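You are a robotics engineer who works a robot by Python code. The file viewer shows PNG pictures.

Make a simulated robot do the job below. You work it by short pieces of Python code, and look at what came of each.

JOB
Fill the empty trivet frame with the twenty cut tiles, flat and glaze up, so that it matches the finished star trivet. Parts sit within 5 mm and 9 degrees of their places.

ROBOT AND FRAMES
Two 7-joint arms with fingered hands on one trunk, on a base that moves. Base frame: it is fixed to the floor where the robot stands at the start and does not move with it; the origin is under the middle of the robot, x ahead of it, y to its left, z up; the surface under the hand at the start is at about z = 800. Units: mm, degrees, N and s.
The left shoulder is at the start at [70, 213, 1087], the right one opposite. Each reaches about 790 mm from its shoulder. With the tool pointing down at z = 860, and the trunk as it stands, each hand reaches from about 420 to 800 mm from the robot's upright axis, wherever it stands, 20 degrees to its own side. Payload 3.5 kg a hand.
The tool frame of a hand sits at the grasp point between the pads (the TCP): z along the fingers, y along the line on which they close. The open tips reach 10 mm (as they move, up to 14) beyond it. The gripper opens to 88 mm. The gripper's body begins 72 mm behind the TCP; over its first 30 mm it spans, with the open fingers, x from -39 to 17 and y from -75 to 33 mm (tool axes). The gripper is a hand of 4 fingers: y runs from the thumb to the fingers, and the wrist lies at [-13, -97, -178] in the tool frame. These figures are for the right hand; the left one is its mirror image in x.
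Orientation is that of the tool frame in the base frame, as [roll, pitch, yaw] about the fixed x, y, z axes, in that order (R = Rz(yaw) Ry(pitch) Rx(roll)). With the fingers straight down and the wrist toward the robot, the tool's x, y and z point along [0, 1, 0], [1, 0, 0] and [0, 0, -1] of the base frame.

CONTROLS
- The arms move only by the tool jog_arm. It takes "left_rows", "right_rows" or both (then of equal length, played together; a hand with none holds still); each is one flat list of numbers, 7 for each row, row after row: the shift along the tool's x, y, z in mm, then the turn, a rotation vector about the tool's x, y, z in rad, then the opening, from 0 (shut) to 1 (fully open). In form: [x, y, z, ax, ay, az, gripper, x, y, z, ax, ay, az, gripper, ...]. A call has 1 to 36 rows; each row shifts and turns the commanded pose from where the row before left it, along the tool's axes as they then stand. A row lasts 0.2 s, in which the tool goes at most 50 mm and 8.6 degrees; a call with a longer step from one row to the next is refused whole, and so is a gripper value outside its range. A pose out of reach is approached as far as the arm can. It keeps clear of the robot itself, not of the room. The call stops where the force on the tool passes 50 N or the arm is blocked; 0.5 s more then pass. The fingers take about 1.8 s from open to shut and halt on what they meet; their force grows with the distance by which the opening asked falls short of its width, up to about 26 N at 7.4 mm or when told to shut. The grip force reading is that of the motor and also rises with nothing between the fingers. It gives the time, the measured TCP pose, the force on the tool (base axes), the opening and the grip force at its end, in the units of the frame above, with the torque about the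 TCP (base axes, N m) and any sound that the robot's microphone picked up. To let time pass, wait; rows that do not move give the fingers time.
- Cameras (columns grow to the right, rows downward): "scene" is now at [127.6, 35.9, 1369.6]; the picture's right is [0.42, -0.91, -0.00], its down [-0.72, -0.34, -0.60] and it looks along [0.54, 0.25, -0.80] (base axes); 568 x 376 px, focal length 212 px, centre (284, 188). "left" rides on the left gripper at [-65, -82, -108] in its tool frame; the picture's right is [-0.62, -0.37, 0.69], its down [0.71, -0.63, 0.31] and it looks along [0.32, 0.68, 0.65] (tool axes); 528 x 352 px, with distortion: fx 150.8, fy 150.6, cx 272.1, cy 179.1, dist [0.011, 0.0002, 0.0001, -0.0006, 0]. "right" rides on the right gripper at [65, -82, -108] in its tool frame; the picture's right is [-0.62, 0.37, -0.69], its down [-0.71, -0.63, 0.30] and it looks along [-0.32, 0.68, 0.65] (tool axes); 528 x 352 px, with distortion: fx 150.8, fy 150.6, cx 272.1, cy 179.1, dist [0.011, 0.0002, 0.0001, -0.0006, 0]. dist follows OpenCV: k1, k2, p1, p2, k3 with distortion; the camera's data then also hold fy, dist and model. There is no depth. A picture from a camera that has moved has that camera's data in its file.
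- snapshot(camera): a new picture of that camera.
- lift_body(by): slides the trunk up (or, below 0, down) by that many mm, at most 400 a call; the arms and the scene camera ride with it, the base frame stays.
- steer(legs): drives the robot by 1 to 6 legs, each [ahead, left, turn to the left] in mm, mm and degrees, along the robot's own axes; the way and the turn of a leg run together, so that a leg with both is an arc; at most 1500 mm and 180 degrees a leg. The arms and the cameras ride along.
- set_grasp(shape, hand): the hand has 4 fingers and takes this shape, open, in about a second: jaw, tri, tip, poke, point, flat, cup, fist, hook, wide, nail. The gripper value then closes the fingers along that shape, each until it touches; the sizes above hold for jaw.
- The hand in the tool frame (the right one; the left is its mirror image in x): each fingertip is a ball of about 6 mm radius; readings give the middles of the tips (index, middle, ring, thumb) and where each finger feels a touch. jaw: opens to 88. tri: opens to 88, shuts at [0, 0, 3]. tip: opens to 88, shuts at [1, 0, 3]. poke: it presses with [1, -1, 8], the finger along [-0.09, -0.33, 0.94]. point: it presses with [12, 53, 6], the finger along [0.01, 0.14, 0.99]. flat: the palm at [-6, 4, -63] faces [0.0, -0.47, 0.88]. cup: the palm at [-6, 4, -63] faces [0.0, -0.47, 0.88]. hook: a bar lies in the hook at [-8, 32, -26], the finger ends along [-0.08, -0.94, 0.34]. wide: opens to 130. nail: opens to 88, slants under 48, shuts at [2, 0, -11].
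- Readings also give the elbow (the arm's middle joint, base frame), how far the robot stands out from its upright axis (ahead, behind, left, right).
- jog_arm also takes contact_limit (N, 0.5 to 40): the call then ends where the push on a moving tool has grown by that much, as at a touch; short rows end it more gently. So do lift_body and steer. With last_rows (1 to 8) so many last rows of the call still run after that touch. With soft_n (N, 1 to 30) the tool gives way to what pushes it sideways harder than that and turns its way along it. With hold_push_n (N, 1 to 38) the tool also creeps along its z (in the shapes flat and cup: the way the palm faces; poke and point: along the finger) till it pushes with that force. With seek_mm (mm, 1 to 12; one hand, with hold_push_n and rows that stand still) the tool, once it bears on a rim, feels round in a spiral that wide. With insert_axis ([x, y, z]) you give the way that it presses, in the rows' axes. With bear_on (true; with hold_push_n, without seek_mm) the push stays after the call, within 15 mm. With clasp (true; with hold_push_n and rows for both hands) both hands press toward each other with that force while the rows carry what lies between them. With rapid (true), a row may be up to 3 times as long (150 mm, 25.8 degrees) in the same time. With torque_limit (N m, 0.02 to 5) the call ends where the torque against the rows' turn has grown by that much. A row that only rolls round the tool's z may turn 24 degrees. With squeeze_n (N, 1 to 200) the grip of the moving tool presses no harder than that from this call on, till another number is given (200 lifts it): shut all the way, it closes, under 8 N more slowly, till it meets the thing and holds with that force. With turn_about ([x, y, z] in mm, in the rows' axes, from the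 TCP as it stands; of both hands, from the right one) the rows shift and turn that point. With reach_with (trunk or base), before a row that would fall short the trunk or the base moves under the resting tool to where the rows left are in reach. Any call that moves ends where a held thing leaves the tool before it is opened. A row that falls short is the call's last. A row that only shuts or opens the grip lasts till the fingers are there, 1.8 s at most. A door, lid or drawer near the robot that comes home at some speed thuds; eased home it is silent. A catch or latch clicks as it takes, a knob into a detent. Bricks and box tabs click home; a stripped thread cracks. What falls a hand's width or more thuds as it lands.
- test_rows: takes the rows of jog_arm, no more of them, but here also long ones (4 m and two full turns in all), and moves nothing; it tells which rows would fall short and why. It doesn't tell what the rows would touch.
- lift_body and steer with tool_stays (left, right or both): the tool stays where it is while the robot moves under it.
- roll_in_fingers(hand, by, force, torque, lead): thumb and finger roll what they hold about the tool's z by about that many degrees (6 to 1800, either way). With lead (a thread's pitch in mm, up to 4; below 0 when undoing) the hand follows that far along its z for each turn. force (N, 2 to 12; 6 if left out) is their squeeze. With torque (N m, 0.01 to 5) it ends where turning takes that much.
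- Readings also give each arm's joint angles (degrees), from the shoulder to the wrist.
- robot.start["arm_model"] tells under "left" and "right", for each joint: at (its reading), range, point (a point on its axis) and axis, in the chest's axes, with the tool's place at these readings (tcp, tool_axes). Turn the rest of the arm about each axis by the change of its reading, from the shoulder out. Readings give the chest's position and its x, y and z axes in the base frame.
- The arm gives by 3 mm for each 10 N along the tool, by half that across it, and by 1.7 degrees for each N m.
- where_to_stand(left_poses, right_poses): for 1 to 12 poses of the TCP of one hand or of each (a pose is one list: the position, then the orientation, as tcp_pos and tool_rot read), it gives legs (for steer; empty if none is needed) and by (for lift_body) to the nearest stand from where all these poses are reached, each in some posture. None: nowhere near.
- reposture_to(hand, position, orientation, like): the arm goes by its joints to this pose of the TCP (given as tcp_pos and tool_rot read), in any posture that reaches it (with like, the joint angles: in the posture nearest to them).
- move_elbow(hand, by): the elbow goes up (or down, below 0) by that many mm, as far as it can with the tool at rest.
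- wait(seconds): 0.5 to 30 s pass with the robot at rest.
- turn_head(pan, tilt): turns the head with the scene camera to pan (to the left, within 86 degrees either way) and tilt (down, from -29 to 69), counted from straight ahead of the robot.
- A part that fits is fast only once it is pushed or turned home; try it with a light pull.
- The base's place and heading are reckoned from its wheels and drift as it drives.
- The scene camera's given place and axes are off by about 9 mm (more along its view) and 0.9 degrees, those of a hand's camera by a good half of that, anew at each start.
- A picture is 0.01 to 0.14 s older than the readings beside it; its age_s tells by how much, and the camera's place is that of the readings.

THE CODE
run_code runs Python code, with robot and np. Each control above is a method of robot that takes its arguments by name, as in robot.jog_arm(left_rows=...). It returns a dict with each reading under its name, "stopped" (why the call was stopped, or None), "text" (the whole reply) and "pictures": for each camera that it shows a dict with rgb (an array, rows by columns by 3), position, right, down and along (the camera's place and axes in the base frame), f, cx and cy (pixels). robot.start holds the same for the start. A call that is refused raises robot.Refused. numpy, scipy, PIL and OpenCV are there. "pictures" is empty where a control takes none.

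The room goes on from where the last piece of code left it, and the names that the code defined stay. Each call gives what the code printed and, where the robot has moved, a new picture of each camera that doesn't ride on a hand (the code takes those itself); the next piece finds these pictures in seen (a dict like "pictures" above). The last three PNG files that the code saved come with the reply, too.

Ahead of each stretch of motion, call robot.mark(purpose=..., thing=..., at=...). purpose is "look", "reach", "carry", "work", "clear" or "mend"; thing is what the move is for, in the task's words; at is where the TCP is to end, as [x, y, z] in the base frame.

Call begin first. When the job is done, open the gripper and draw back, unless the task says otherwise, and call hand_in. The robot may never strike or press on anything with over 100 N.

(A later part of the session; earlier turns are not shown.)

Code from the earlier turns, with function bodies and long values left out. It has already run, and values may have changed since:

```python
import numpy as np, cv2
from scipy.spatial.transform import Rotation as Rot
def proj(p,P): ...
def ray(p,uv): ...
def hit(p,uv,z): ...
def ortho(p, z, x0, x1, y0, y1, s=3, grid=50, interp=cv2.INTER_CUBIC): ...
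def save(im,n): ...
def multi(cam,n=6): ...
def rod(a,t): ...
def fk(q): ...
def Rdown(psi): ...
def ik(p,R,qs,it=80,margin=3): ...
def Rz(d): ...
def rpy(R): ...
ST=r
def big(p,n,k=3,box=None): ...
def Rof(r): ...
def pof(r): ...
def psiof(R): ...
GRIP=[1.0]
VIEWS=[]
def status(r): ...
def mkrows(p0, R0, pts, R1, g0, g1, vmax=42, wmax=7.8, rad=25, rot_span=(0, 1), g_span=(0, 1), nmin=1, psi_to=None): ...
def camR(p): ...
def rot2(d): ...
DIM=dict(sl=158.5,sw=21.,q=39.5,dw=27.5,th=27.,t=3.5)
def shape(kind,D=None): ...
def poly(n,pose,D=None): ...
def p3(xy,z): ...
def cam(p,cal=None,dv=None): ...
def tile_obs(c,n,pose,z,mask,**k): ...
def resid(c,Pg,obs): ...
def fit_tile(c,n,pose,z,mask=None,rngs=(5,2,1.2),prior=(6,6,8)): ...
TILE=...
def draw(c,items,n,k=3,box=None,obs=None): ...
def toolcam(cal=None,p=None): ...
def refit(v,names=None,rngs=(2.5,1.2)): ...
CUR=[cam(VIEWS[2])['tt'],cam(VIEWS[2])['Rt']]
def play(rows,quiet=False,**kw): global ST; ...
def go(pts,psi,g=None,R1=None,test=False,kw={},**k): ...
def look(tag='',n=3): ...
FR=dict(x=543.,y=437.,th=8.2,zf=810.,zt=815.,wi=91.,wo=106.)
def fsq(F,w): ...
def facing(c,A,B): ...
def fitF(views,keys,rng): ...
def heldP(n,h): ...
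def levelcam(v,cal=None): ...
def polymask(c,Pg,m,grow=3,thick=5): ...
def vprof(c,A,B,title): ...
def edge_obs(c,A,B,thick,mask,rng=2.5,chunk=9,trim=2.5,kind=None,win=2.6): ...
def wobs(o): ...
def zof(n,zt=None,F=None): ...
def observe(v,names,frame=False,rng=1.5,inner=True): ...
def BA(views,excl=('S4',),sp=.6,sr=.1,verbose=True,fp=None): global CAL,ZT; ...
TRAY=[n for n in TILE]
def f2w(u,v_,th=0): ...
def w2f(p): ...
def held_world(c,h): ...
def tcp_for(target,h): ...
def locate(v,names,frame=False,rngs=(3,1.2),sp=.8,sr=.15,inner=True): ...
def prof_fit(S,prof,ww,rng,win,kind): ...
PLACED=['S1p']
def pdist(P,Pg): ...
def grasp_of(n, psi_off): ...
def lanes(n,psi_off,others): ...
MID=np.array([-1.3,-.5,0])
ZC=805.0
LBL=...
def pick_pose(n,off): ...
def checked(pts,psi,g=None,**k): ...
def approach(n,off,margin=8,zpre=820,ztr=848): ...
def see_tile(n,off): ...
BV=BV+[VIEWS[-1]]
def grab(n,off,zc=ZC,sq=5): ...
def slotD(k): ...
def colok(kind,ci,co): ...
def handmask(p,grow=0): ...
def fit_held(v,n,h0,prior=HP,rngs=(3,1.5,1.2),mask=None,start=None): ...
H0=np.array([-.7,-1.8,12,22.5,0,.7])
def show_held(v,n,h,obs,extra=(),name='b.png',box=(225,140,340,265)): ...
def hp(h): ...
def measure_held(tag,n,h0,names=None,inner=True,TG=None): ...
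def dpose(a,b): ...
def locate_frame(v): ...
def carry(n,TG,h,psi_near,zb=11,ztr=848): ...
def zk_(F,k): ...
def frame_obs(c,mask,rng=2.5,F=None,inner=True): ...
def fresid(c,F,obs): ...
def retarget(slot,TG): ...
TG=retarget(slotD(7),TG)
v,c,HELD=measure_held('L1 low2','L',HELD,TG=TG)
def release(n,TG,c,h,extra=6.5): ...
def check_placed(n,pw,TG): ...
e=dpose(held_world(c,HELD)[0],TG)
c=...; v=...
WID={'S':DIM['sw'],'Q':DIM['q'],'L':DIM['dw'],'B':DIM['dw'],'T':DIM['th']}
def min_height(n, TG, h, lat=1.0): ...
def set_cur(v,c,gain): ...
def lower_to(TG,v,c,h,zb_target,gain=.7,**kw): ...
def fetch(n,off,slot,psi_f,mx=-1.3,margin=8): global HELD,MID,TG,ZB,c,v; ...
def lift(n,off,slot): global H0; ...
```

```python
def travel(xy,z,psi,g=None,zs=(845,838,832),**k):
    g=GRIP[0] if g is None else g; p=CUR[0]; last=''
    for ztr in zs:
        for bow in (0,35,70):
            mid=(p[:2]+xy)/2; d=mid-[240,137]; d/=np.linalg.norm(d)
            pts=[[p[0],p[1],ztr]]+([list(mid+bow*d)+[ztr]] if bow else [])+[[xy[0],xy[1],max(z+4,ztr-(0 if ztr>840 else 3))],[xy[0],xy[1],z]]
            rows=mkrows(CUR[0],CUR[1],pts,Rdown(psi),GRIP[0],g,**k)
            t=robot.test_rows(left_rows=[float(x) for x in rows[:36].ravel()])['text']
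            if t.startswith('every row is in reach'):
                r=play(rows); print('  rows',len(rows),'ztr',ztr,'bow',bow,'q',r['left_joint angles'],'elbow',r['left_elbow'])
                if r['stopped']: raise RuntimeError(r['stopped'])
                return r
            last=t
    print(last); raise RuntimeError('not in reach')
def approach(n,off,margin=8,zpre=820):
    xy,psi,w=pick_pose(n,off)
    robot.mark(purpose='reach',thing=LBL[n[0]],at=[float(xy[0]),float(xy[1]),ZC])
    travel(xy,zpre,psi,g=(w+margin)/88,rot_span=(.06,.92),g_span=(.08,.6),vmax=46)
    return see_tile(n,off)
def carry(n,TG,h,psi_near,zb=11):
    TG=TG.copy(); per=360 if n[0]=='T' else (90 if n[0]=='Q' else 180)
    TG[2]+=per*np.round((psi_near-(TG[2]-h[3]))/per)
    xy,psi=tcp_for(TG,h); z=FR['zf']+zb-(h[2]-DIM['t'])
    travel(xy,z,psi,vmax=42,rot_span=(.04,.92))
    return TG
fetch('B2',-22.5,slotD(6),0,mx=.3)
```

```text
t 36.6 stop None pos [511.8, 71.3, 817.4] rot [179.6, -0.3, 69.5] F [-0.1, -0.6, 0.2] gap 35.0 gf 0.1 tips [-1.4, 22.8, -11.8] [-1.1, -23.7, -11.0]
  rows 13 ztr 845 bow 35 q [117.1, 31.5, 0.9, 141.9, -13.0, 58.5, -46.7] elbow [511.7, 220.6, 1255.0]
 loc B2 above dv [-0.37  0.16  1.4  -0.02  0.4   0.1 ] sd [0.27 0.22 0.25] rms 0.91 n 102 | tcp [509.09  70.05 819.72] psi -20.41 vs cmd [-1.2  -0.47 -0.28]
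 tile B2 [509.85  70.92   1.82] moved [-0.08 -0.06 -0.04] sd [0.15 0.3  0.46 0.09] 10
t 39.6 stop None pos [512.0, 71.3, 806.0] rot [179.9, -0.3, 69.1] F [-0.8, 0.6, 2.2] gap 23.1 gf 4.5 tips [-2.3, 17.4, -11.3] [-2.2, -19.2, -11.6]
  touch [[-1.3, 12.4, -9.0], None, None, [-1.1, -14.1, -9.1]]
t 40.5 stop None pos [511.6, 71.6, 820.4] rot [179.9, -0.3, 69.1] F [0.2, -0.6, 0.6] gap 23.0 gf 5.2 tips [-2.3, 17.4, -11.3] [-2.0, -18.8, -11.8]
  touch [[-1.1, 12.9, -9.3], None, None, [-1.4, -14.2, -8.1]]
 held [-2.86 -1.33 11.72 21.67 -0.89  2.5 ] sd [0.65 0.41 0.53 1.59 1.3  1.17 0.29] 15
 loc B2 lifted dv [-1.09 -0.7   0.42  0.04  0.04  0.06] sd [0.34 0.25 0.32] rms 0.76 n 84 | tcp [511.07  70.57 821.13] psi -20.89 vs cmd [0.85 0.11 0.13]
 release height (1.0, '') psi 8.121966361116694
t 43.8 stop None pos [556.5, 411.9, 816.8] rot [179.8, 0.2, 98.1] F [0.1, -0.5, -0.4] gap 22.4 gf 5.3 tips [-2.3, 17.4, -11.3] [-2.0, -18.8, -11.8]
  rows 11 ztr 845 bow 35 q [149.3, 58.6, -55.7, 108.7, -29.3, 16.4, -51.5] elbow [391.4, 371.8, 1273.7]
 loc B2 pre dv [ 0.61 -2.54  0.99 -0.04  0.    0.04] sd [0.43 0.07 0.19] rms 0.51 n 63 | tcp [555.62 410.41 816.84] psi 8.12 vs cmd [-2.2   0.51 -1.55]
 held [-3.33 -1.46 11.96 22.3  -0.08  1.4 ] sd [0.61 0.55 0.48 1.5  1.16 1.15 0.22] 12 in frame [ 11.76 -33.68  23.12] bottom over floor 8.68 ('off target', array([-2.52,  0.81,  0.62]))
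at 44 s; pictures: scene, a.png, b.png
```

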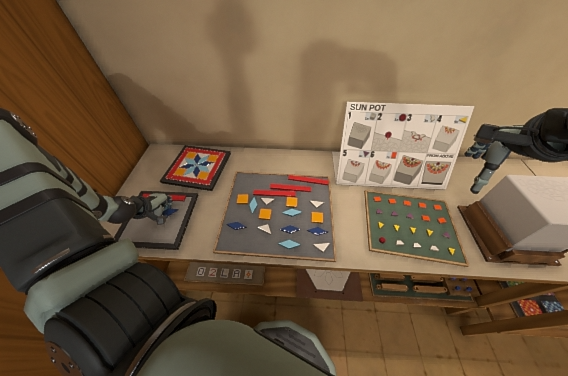

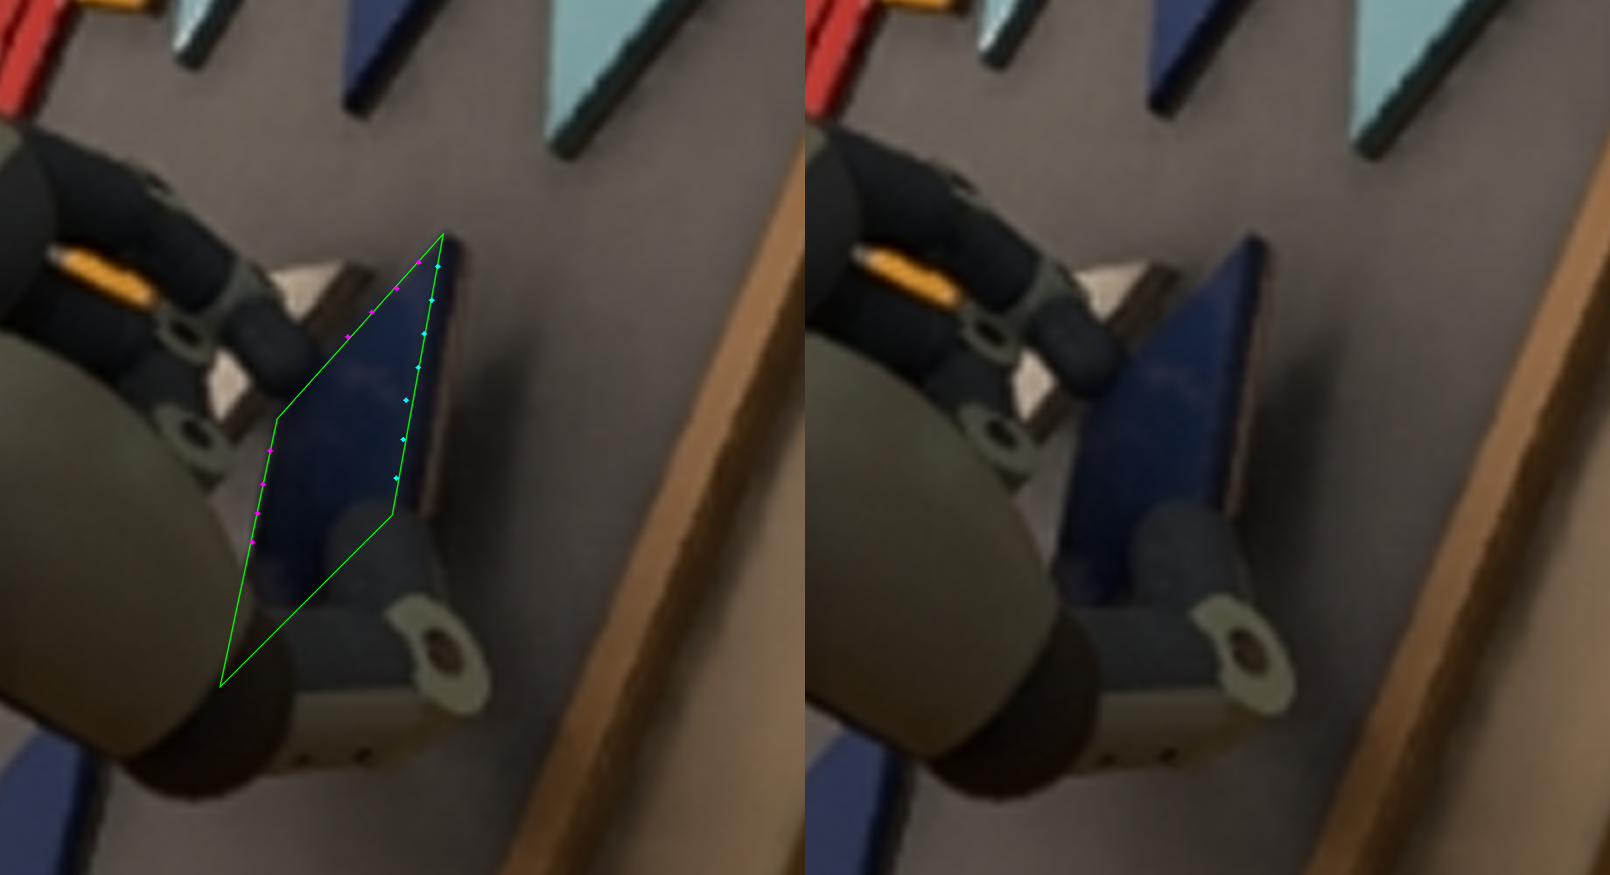

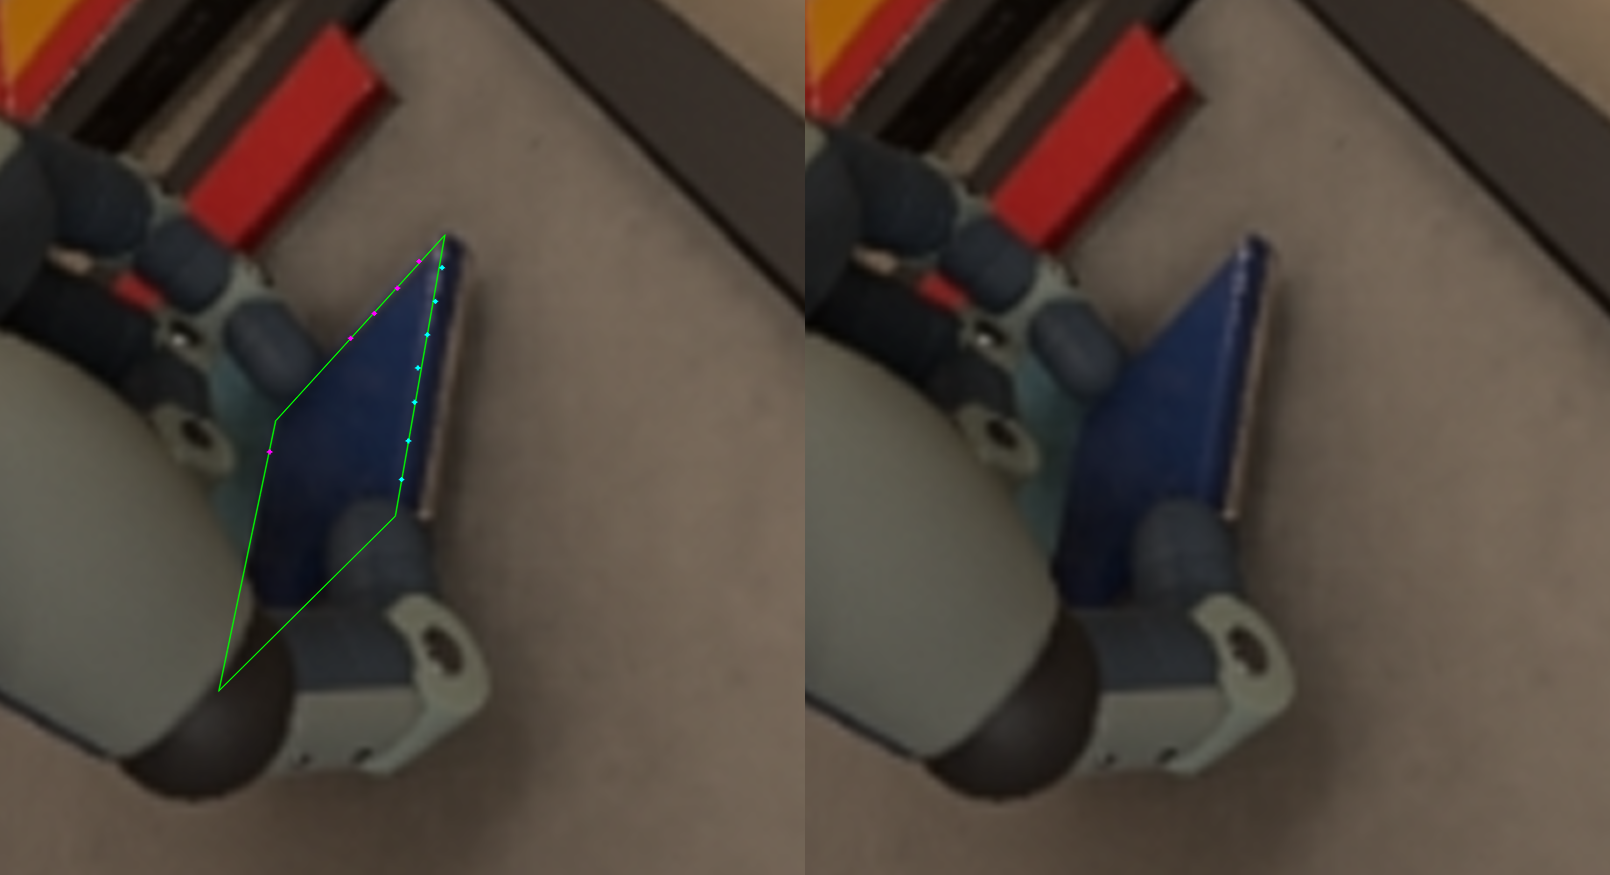

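```python
for w in VIEWS:
    if 'h' in w and w['tag'][0] in 'LB':
        h0=w['h'].copy(); h0[4:]=[0,.7]
        a,obs,sd=fit_held(w,w['tag'],np.r_[-.7,h0[1],11,h0[3:]],prior=(4,4,4,6,1.2,1.5),start=w['h'],rngs=(1.5,1.2))
        b,obs,sd2=fit_held(w,w['tag'],np.r_[-.7,h0[1],11,h0[3:]],prior=(.4,4,3,6,1.2,1.5),start=w['h'],rngs=(1.5,1.2))
        print(w['tag'],'free',a.round(2),sd.round(2),'| X fixed',b.round(2),sd2.round(2))
print(ST['left_touch'])
pw,zb,Rw=held_world(c,b); print(w2f(pw),zb-FR['zf'])
t2={w['tag']:w for w in VIEWS}
save(np.hstack([draw(levelcam(t2[k]),[],None,12,(245,165,305,245)) for k in ('L1 pre','B2 pre')]),'a.png')
```

```text
L1 lifted free [-0.8  -3.04 12.2  21.95 -0.07  1.1 ] [1.91 0.84 1.9  1.29 1.14 1.12 0.24] | X fixed [-0.69 -3.   12.1  21.91 -0.08  1.09] [0.39 0.43 0.48 1.28 1.09 0.93 0.23]
L1 pre free [-1.42 -3.57 12.62 21.61  0.15  1.19] [1.87 0.84 1.87 1.33 1.15 1.14 0.13] | X fixed [-0.74 -3.26 11.9  21.67  0.35  0.73] [0.39 0.45 0.5  1.35 1.12 0.97 0.13]
L1 low free [-0.98 -3.3  12.3  21.95  0.11  1.17] [1.88 0.84 1.86 1.34 1.14 1.13 0.11] | X fixed [-0.71 -3.13 11.99 22.04  0.17  0.8 ] [0.39 0.45 0.49 1.33 1.1  0.96 0.11]
L1 low2 free [-1.04 -3.45 12.49 22.11  0.07  0.75] [1.87 0.84 1.84 1.36 1.14 1.14 0.09] | X fixed [-0.72 -3.23 12.12 22.22  0.2   0.56] [0.39 0.49 0.51 1.39 1.1  1.01 0.11]
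B2 lifted free [-0.14 -0.15  8.83 21.96 -0.34  0.67] [2.04 0.91 2.01 1.4  1.17 1.17 0.28] | X fixed [-0.69 -0.3   9.33 21.91 -0.48  0.82] [0.39 0.47 0.51 1.41 1.16 1.05 0.3 ]
B2 pre free [-2.24 -0.96 10.76 22.51  0.04  1.16] [2.14 1.05 2.28 1.49 1.16 1.23 0.22] | X fixed [-0.76 -0.52  9.26 22.37  0.2   0.79] [0.4  0.62 0.62 1.47 1.16 1.16 0.16]
[[-1.9, 13.4, -10.0], None, None, [-0.6, -14.2, -7.8]]
[ 14.37900858 -32.65088471  23.19015241] 5.98741458635061
at 44 s; pictures: a.png
```

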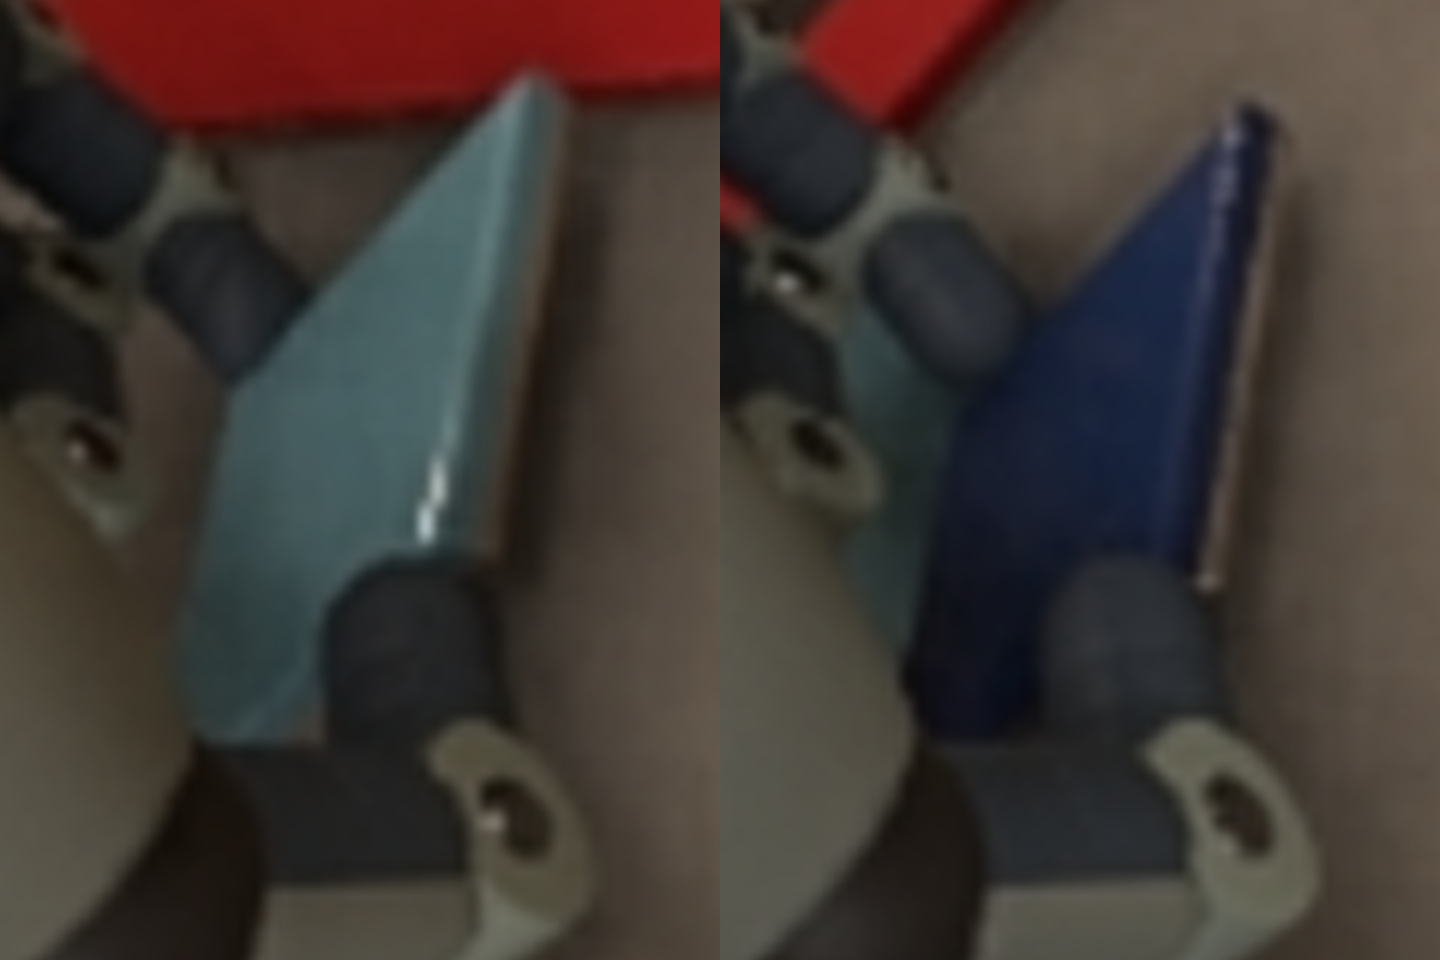

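```python
HP=(.35,4,3,6,1.2,1.5)
fit_held.__defaults__=(HP,(3,1.5,1.2),None,None)
XS=[]
def xmid():
    t=ST.get('left_touch')
    if t and t[0] is not None and t[3] is not None and abs(t[0][1]+t[3][1])<6: XS.append((t[0][1]+t[3][1])/2)
    return (sum(XS[-3:])-.7*2)/(len(XS[-3:])+2)
def hp(h): return np.r_[H0[0]+.7+xmid(),h[1],h[2],h[3],0,.7]
_mh=min_height
def min_height(n,TG,h,lat=1.0):
    xy,psi=tcp_for(TG,h); tips=np.array(ST['left_fingertips']); zb=h[2]-7; need=max(.4,zb-4.3+.3); who=''
    for nm,t,kn,r1 in (('index',tips[0],np.array([13,10.]),7),('thumb',tips[3],np.array([-18.5,6.5]),8.5)):
        z0=(10.4 if nm=='index' else 11.)-zb
        for op in (0,2,4):
            for s in np.linspace(0,1,6):
                P=xy+rot2(psi)@[t[1]+np.sign(kn[0])*op+s*kn[0],t[0]]; z=z0+s*kn[1]; r=6+s*(r1-6)
                obst=[(max(0,pdist(P,poly(o,TILE[o]))-lat),7.,o) for o in PLACED if o!=n+'p']
                obst.append((max(0,-pdist(P,fsq(FR,FR['wi']+.5))-lat),5.,'rim'))
                for d,ht,o in obst:
                    if d<r:
                        q=ht+np.sqrt(r*r-d*d)-z+.3
                        if q>need: need=q; who=nm+' '+o
    return round(need,1),who
def gaps(n,pose):
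    # smallest distance to each placed neighbour (negative: overlap) and to the wall
    A=poly(n,pose); out={}
    for o in PLACED:
        if o==n+'p' or o==n: continue
        B=poly(o,TILE[o]); best=-1e9
        for P,Q in ((A,B),(B,A)):
            for i in range(len(P)):
                e=P[(i+1)%len(P)]-P[i]; nr=np.array([e[1],-e[0]])/np.linalg.norm(e); best=max(best,((Q-P[i])@nr).min())
        if best<5: out[o]=round(float(best),1)
    wl=min(-pdist(p,fsq(FR,FR['wi'])) for p in A)
    if wl<5: out['wall']=round(float(wl),1)
    return out
def settle(n,tol=.55,rel=True):
    global v,c,HELD,ZB
    ZB,who=min_height(n,TG,HELD); print(' release height',ZB,who)
    for k in range(3):
        r=lower_to(TG,v,c,HELD,ZB+(.5 if k==0 else .2),gain=.75 if k==0 else .6)
        v,c,HELD=measure_held(n+' low',n,HELD,TG=TG); pw,zb,_=held_world(c,HELD); e=dpose(pw,TG); gp=gaps(n,pw); print('  gaps',gp)
        if ST['left_ft_force'][2]>5: print('pressing'); return False
        ok=np.hypot(*e[:2])<tol and abs(e[2])<(1.1 if n[0]!='S' else .45) and zb-FR['zf']<ZB+1.8
        if ok: break
    if ok and rel: v,c=release(n,TG,c,HELD); BV.append(v); print('  gaps',gaps(n,TILE[n+'p']))
    return ok
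H0[0]=-.7; HELD=b.copy()
print(min_height('B2',TG,HELD))
settle('B2')
```

```text
(0.4, '')
 release height 0.4 
t 44.4 stop None pos [557.5, 409.6, 809.5] rot [-179.7, 0.3, 97.6] F [1.2, 0.5, 0.4] gap 22.7 gf 4.9 tips [-2.3, 17.4, -11.3] [-2.0, -18.8, -11.8]
 loc B2 low dv [ 0.25 -0.7   0.9  -0.04  0.06  0.03] sd [0.06 0.04 0.11] rms 0.39 n 70 | tcp [557.2  408.63 811.4 ] psi 7.62 vs cmd [ 1.44  0.06 -0.34]
 held [-0.61 -0.7   9.46 22.5  -0.02  1.05] sd [0.35 0.64 0.6  1.52 1.18 1.38 0.27] 11 in frame [ 15.88 -34.82  22.83] bottom over floor 0.77 ('off target', array([ 1.6 , -0.34,  0.33]))
  gaps {'L1p': 1.5}
t 44.8 stop None pos [557.0, 409.9, 809.2] rot [180.0, -0.2, 97.1] F [1.2, -0.4, 2.1] gap 22.7 gf 4.9 tips [-2.3, 17.4, -11.3] [-1.7, -18.8, -11.9]
 loc B2 low dv [ 0.79 -0.24  0.95  0.02  0.1   0.05] sd [0.06 0.04 0.11] rms 0.44 n 70 | tcp [557.   408.79 810.87] psi 7.12 vs cmd [ 1.42  0.03 -0.37]
 held [-0.53 -0.59  9.85 23.56  0.42  0.22] sd [0.35 0.53 0.53 1.37 1.21 1.32 0.27] 12 in frame [ 15.84 -34.46  23.4 ] bottom over floor 0.61 ('off target', array([1.55, 0.02, 0.9 ]))
  gaps {'L1p': 1.3}
t 45.3 stop None pos [555.7, 409.8, 810.4] rot [180.0, 0.1, 96.2] F [0.1, -1.2, 0.8] gap 22.7 gf 4.6 tips [-2.3, 17.4, -11.3] [-1.8, -19.0, -10.8]
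 loc B2 low dv [ 0.21 -0.56  1.65  0.26  0.01  0.32] sd [0.45 0.08 0.19] rms 0.52 n 61 | tcp [554.37 408.87 811.35] psi 6.43 vs cmd [-1.09  0.31  0.49]
 held [-0.49 -0.61  9.71 23.36  0.37  0.11] sd [0.35 0.53 0.53 1.34 1.21 1.33 0.36] 12 in frame [ 13.29 -34.05  22.5 ] bottom over floor 0.96 ('off target', array([-0.99,  0.44,  0.  ]))
  gaps {'L1p': 2.6}
at 45 s; pictures: scene, b.png
```

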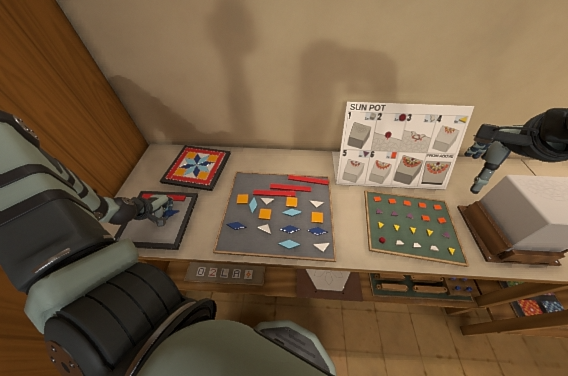

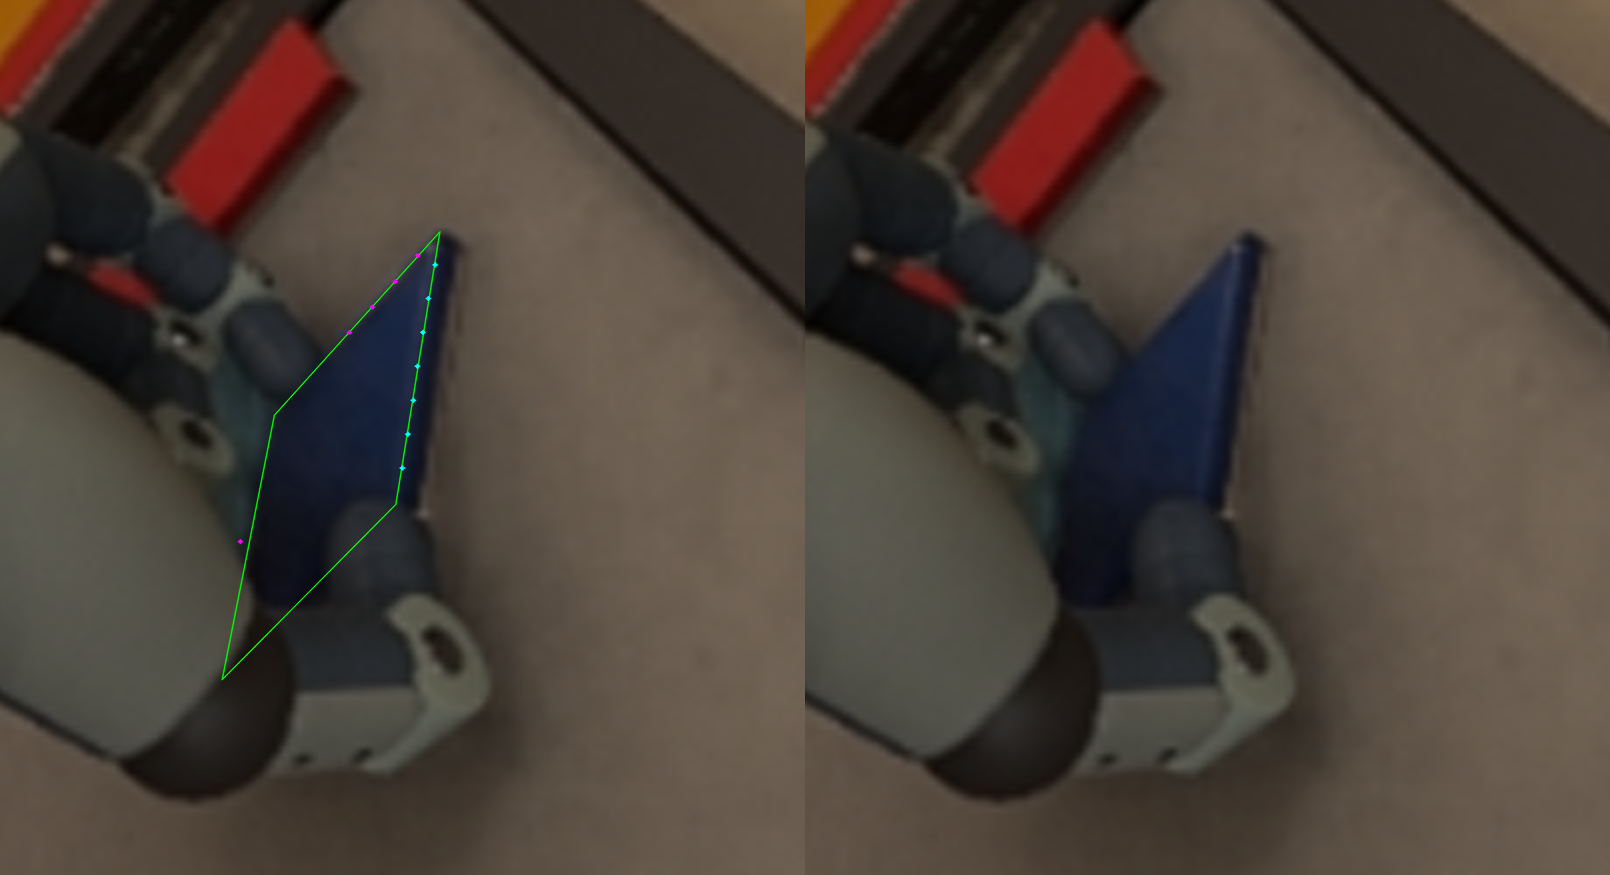

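```python
def report(v):
    c=cam(v)
    if v.get('fobs'):
        rr=fresid(c,FR,v['fobs'])
        for key in sorted({(o['e'],o['wk'],o['zk']) for o in v['fobs']}):
            print('   ',key,np.round([a for a,o in zip(rr,v['fobs']) if (o['e'],o['wk'],o['zk'])==key],1))
    for n,(_,o) in v['fits'].items(): print('   ',n,np.round(resid(c,p3(poly(n,TILE[n]),zof(n)),o),1))
def overlay(v,name,k=3):
    c=cam(v); allo=list(v.get('fobs',[]))+[o for n in v['fits'] for o in v['fits'][n][1]]
    draw(c,[p3(poly(n,TILE[n]),zof(n)) for n in PLACED],name,k,obs=allo)
for w in VIEWS[-2:]: print(w['tag']); report(w)
overlay(VIEWS[-2],'a.png'); overlay(VIEWS[-1],'b.png')
```

```text
B2 low
    (0, 'wi', 'zf') [-0.]
    (0, 'wo', 'zt') [0.4 0.1]
    (1, 'wi', 'zf') [ 0.1  0.2 -0.   0.1 -0.1  0.1 -0.1]
    (1, 'wo', 'zt') [ 0.2 -0.  -0.1  0.1 -0.  -0.2]
    (2, 'wi', 'zf') [-0. -0. -0. -0. -0. -0.]
    (3, 'wi', 'zc') [ 0.  -0.1 -0.1 -0.1 -0.1 -0.1 -0.1 -0.1 -0.1 -0.1  0.  -0.  -0.  -0.1 -0.  -0.  -0.  -0.  -0. ]
    (3, 'wo', 'zt') [ 0.1  0.1  0.1  0.1  0.1  0.   0.   0.  -0.  -0.  -0.  -0.  -0.  -0.  -0.  -0.   0.1  0.1  0.1  0.1  0.1  0.1]
    S1p [-0.2 -0.3 -0.2  0.   0.   0.1 -0.1]
B2 low
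    (0, 'wi', 'zf') [0.1]
    (0, 'wo', 'zt') [0.2]
    (1, 'wi', 'zf') [-0.1  0.1  0.   0.1 -0.   0.1 -0. ]
    (1, 'wo', 'zt') [ 0.1  0.  -0.1  0.1  0.  -0.1]
    (3, 'wi', 'zc') [ 0.1 -0.   0.1 -0.  -0.  -0.  -0.  -0.  -0.   0.1 -0.   0.1 -0.  -0.   0.   0.   0.   0. ]
    (3, 'wo', 'zt') [ 0.1  0.   0.   0.   0.  -0.1 -0.1 -0.1 -0.1 -0.  -0.  -0.  -0.1 -0.  -0.  -0.  -0.  -0.  -0.  -0.   0.1]
    S1p [-0.2 -0.2 -0.1 -0.2 -0.3 -0.2  0.1]
at 45 s; pictures: a.png, b.png
```

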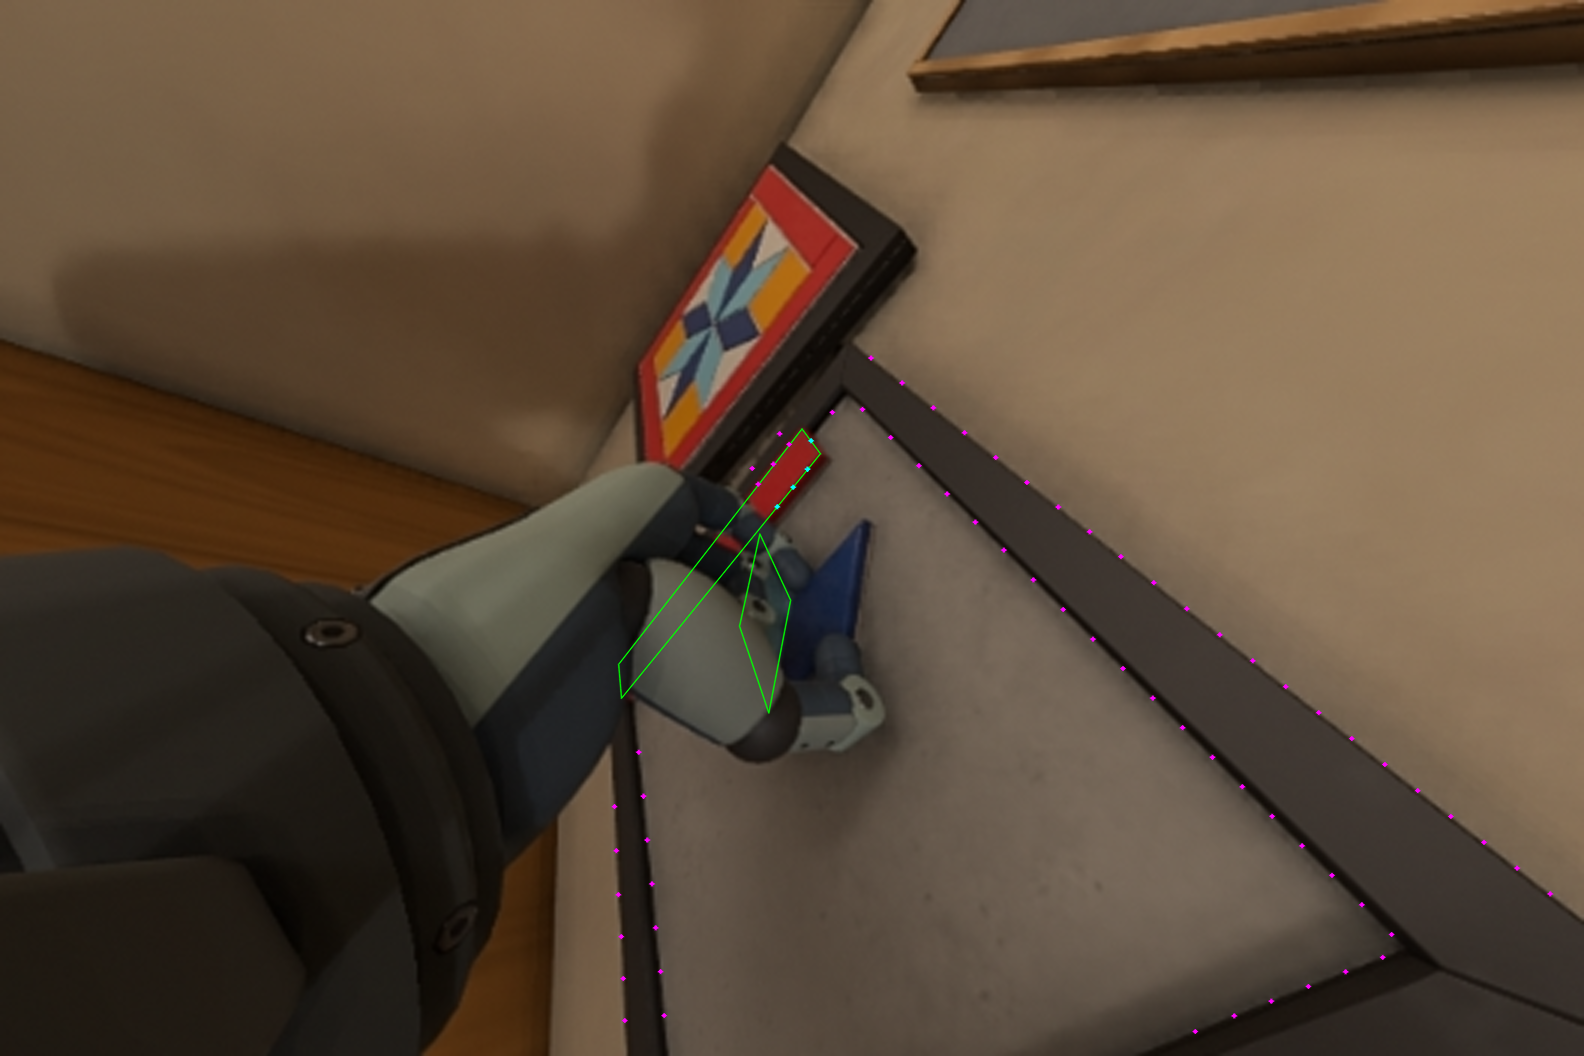

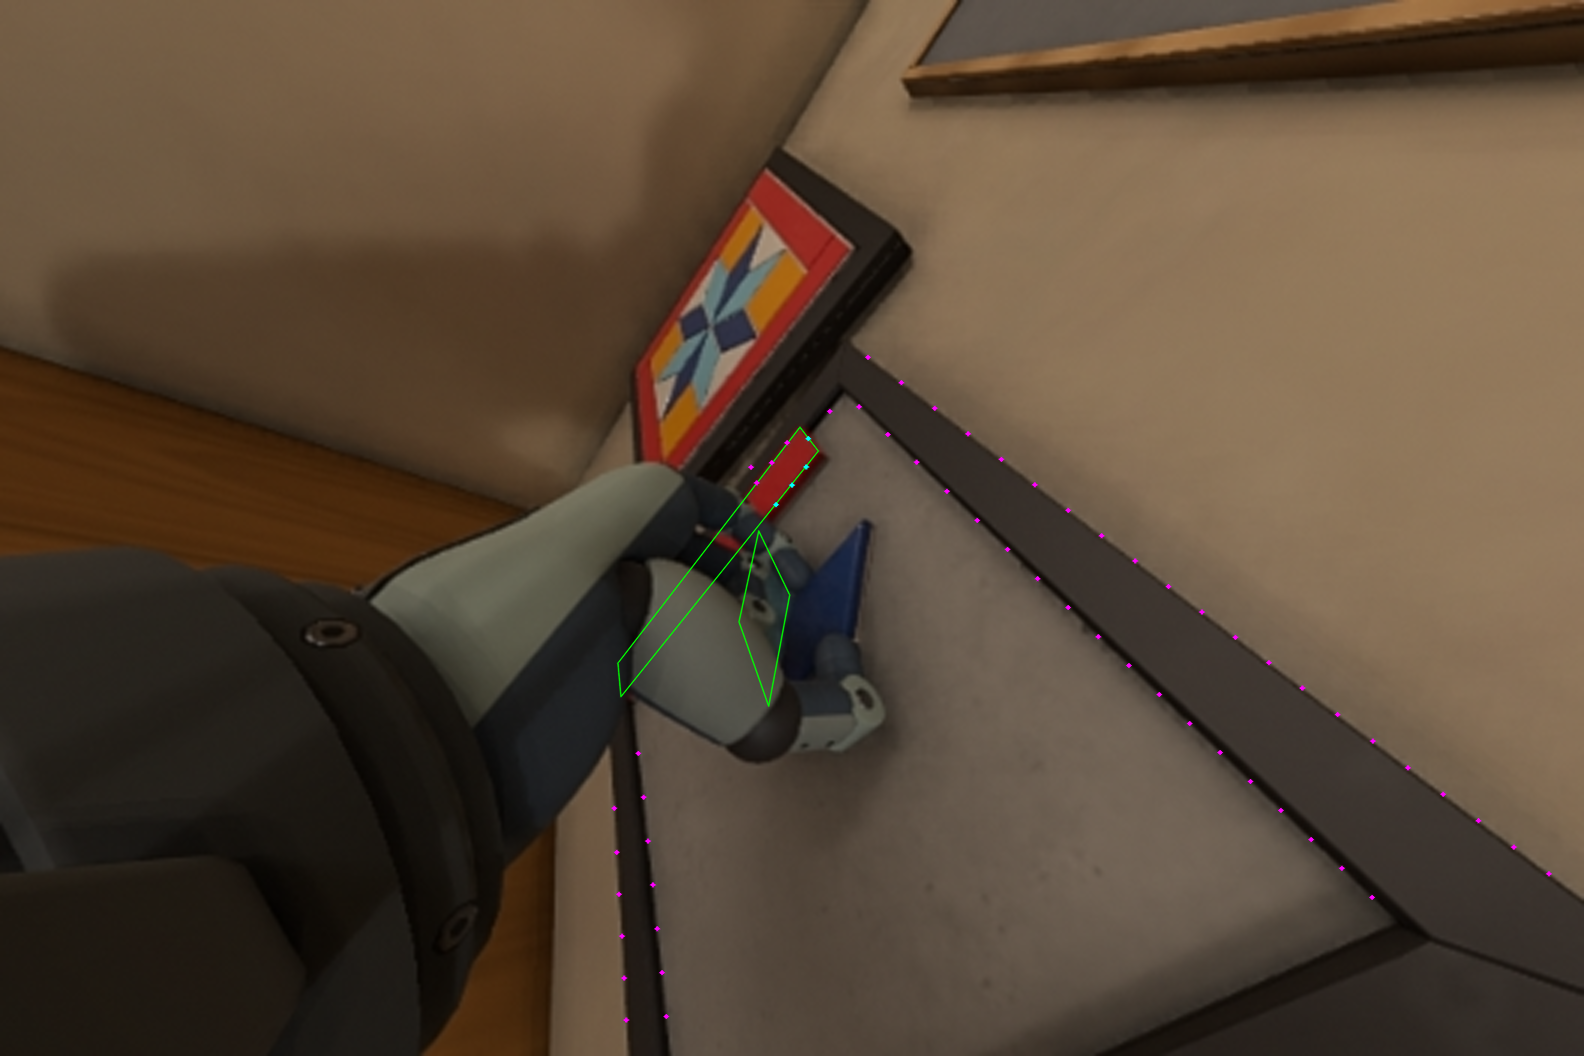

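```python
def observe(v,names,frame=False,rng=1.5,inner=True):
    c=cam(v); m=v.get('mask',None); m=handmask(v) if m is None else m; v['fits']={}
    for n in names:
        obs=tile_obs(c,n,TILE[n],zof(n),m,rng=min(rng,3))
        if n.endswith('p'): obs=[o for o in obs if free_edge(c,n,o)]
        if obs: v['fits'][n]=(None,obs)
    v['fobs']=frame_obs(c,m,rng,inner=inner) if frame else []
def free_edge(c,n,o):
    # no other placed tile next to this bit of edge or in front of it
    Pg=poly(n,TILE[n]); A,B=Pg[o['e']],Pg[(o['e']+1)%len(Pg)]; P=A+(B-A)*o['t']; e=(B-A)/np.linalg.norm(B-A); nr=np.array([e[1],-e[0]])
    ds=[3] if o['w']<.3 else [3,7,12]
    if o['w']>=.3 and max(pdist(P+nr*d,fsq(FR,FR['wi'])) for d in ds)>0: return False
    return all(pdist(P+nr*d,poly(k,TILE[k]))>.5 for k in PLACED if k!=n for d in ds)
def locate_frame(v): return locate(v,PLACED,True,rngs=(9,4,1.3))
for w in VIEWS[-4:]:
    w['dv']=np.zeros(6); c=locate_frame(w)
BV+=VIEWS[-4:-3]+VIEWS[-2:]
BA(BV,verbose=False)
for w in VIEWS[-4:]:
    c=locate_frame(w); print(w2f(held_world(c,w['h'] if w['tag']!='B2 pre' else b)[0]).round(2))
report(v); print([(n,w2f(TILE[n]).round(2)) for n in PLACED])
```

```text
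loc B2 pre dv [ 1.44 -2.43  0.68  0.06  0.12  0.05] sd [0.06 0.05 0.11] rms 0.55 n 69 | tcp [556.45 410.53 816.52] psi 8.13 vs cmd [-1.37  0.62 -1.86]
 loc B2 low dv [ 0.26 -0.7   0.91 -0.04  0.06  0.03] sd [0.06 0.04 0.11] rms 0.39 n 70 | tcp [557.2  408.63 811.41] psi 7.62 vs cmd [ 1.44  0.06 -0.34]
 loc B2 low dv [ 0.79 -0.24  0.97  0.02  0.1   0.05] sd [0.06 0.04 0.11] rms 0.45 n 70 | tcp [557.   408.79 810.89] psi 7.12 vs cmd [ 1.42  0.03 -0.35]
 loc B2 low dv [ 1.31 -0.4   1.24  0.38  0.18  0.33] sd [0.06 0.04 0.11] rms 0.57 n 68 | tcp [555.48 409.02 810.94] psi 6.43 vs cmd [0.01 0.46 0.08]
it 3 rms 0.5 cal [-0.91 -3.34 -6.72 -0.11  0.43 -0.41] [0.44 0.49 0.63 0.09 0.06 0.08] z 815.62 FR [535.62 440.96   7.2  812.57 817.29  90.85 106.81] [0.43 0.5  0.13 0.69 0.69 0.19 0.23]
 loc B2 pre dv [ 0.55 -1.99  0.19  0.05  0.01 -0.01] sd [0.06 0.04 0.11] rms 0.42 n 69 | tcp [555.56 410.96 816.04] psi 8.07 vs cmd [-2.26  1.06 -2.35]
[ 15.16 -32.81  23.24]
 loc B2 low dv [-0.64 -0.27  0.42 -0.06 -0.05 -0.02] sd [0.06 0.04 0.1 ] rms 0.33 n 70 | tcp [556.31 409.07 810.92] psi 7.56 vs cmd [ 0.55  0.49 -0.83]
[ 15.82 -34.98  22.86]
 loc B2 low dv [-0.12  0.19  0.44  0.03 -0.03 -0.  ] sd [0.05 0.04 0.1 ] rms 0.35 n 70 | tcp [556.09 409.22 810.36] psi 7.07 vs cmd [ 0.51  0.46 -0.88]
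[ 15.75 -34.62  23.44]
 loc B2 low dv [0.41 0.04 0.74 0.37 0.05 0.28] sd [0.05 0.04 0.11] rms 0.45 n 68 | tcp [554.58 409.47 810.44] psi 6.39 vs cmd [-0.89  0.9  -0.42]
[ 14.34 -34.19  22.55]
    (0, 'wi', 'zf') [0.1]
    (0, 'wo', 'zt') [0.1]
    (1, 'wi', 'zf') [ 0.   0.1  0.   0.1  0.   0.1 -0. ]
    (1, 'wo', 'zt') [ 0.1  0.  -0.1  0.1 -0.  -0.1]
    (2, 'wi', 'zf') [ 0.  -0.1  0.   0.   0.   0.   0. ]
    (3, 'wi', 'zc') [ 0.1  0.   0.   0.   0.   0.   0.   0.   0.   0.   0.   0.  -0.  -0.  -0.  -0.  -0.  -0. ]
    (3, 'wo', 'zt') [ 0.1  0.   0.   0.   0.   0.   0.  -0.1  0.  -0.1  0.  -0.1 -0.1  0.   0.   0.   0.   0.   0.   0.   0.1]
    S1p [-0.2 -0.2 -0.2 -0.   0.1 -0.2 -0.1]
[('S1p', array([80.39, 10.25,  0.02])), ('L1p', array([ 35.29, -13.97,  67.84]))]
at 45 s; pictures: none, as the robot has not moved
```

```python
TG=retarget(slotD(6),TG)
v,c=release('B2',TG,c,HELD); BV.append(v); print(gaps('B2',TILE['B2p']))
for k,off,pf in [(5,-22.5,-45),(5,22.5,0),(1,22.5,0),(3,22.5,90),(3,-22.5,45)]:
    T=f2w(*slotD(k)); h=np.array([-.7,-1.5,11,-off,0,0]); T[2]+=180*np.round((pf+FR['th']-(T[2]-h[3]))/180); print(k,off,pf,T[2]-h[3],min_height('L2',T,h))
```

```text
t 47.0 stop None pos [555.9, 409.7, 810.2] rot [179.9, 0.3, 96.0] F [-0.5, 0.0, 0.7] gap 33.0 gf 0.0 tips [-1.2, 23.1, -9.8] [-0.7, -22.6, -11.0]
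 loc B2 released dv [ 0.4   0.04  0.67  0.12 -0.04  0.02] sd [0.05 0.04 0.11] rms 0.33 n 68 | tcp [554.77 409.43 810.15] psi 6.07 vs cmd [ 0.2  -0.04 -0.28]
 placed B2p [ 14.77 -33.91  21.9 ] off target [ 0.49  0.57 -0.6 ] vs held [ 0.43  0.28 -0.65] sd [0.36 0.3  0.91 0.17] 7
{'L1p': 1.3}
5 -22.5 -45 -37.80010139005077 (0.4, '')
5 22.5 0 7.19989860994923 (np.float64(6.9), 'index B2p')
1 22.5 0 7.199898609949237 (0.4, '')
3 22.5 90 97.19989860994924 (0.4, '')
3 -22.5 45 52.199898609949244 (0.4, '')
at 47 s; pictures: scene, c.png
```

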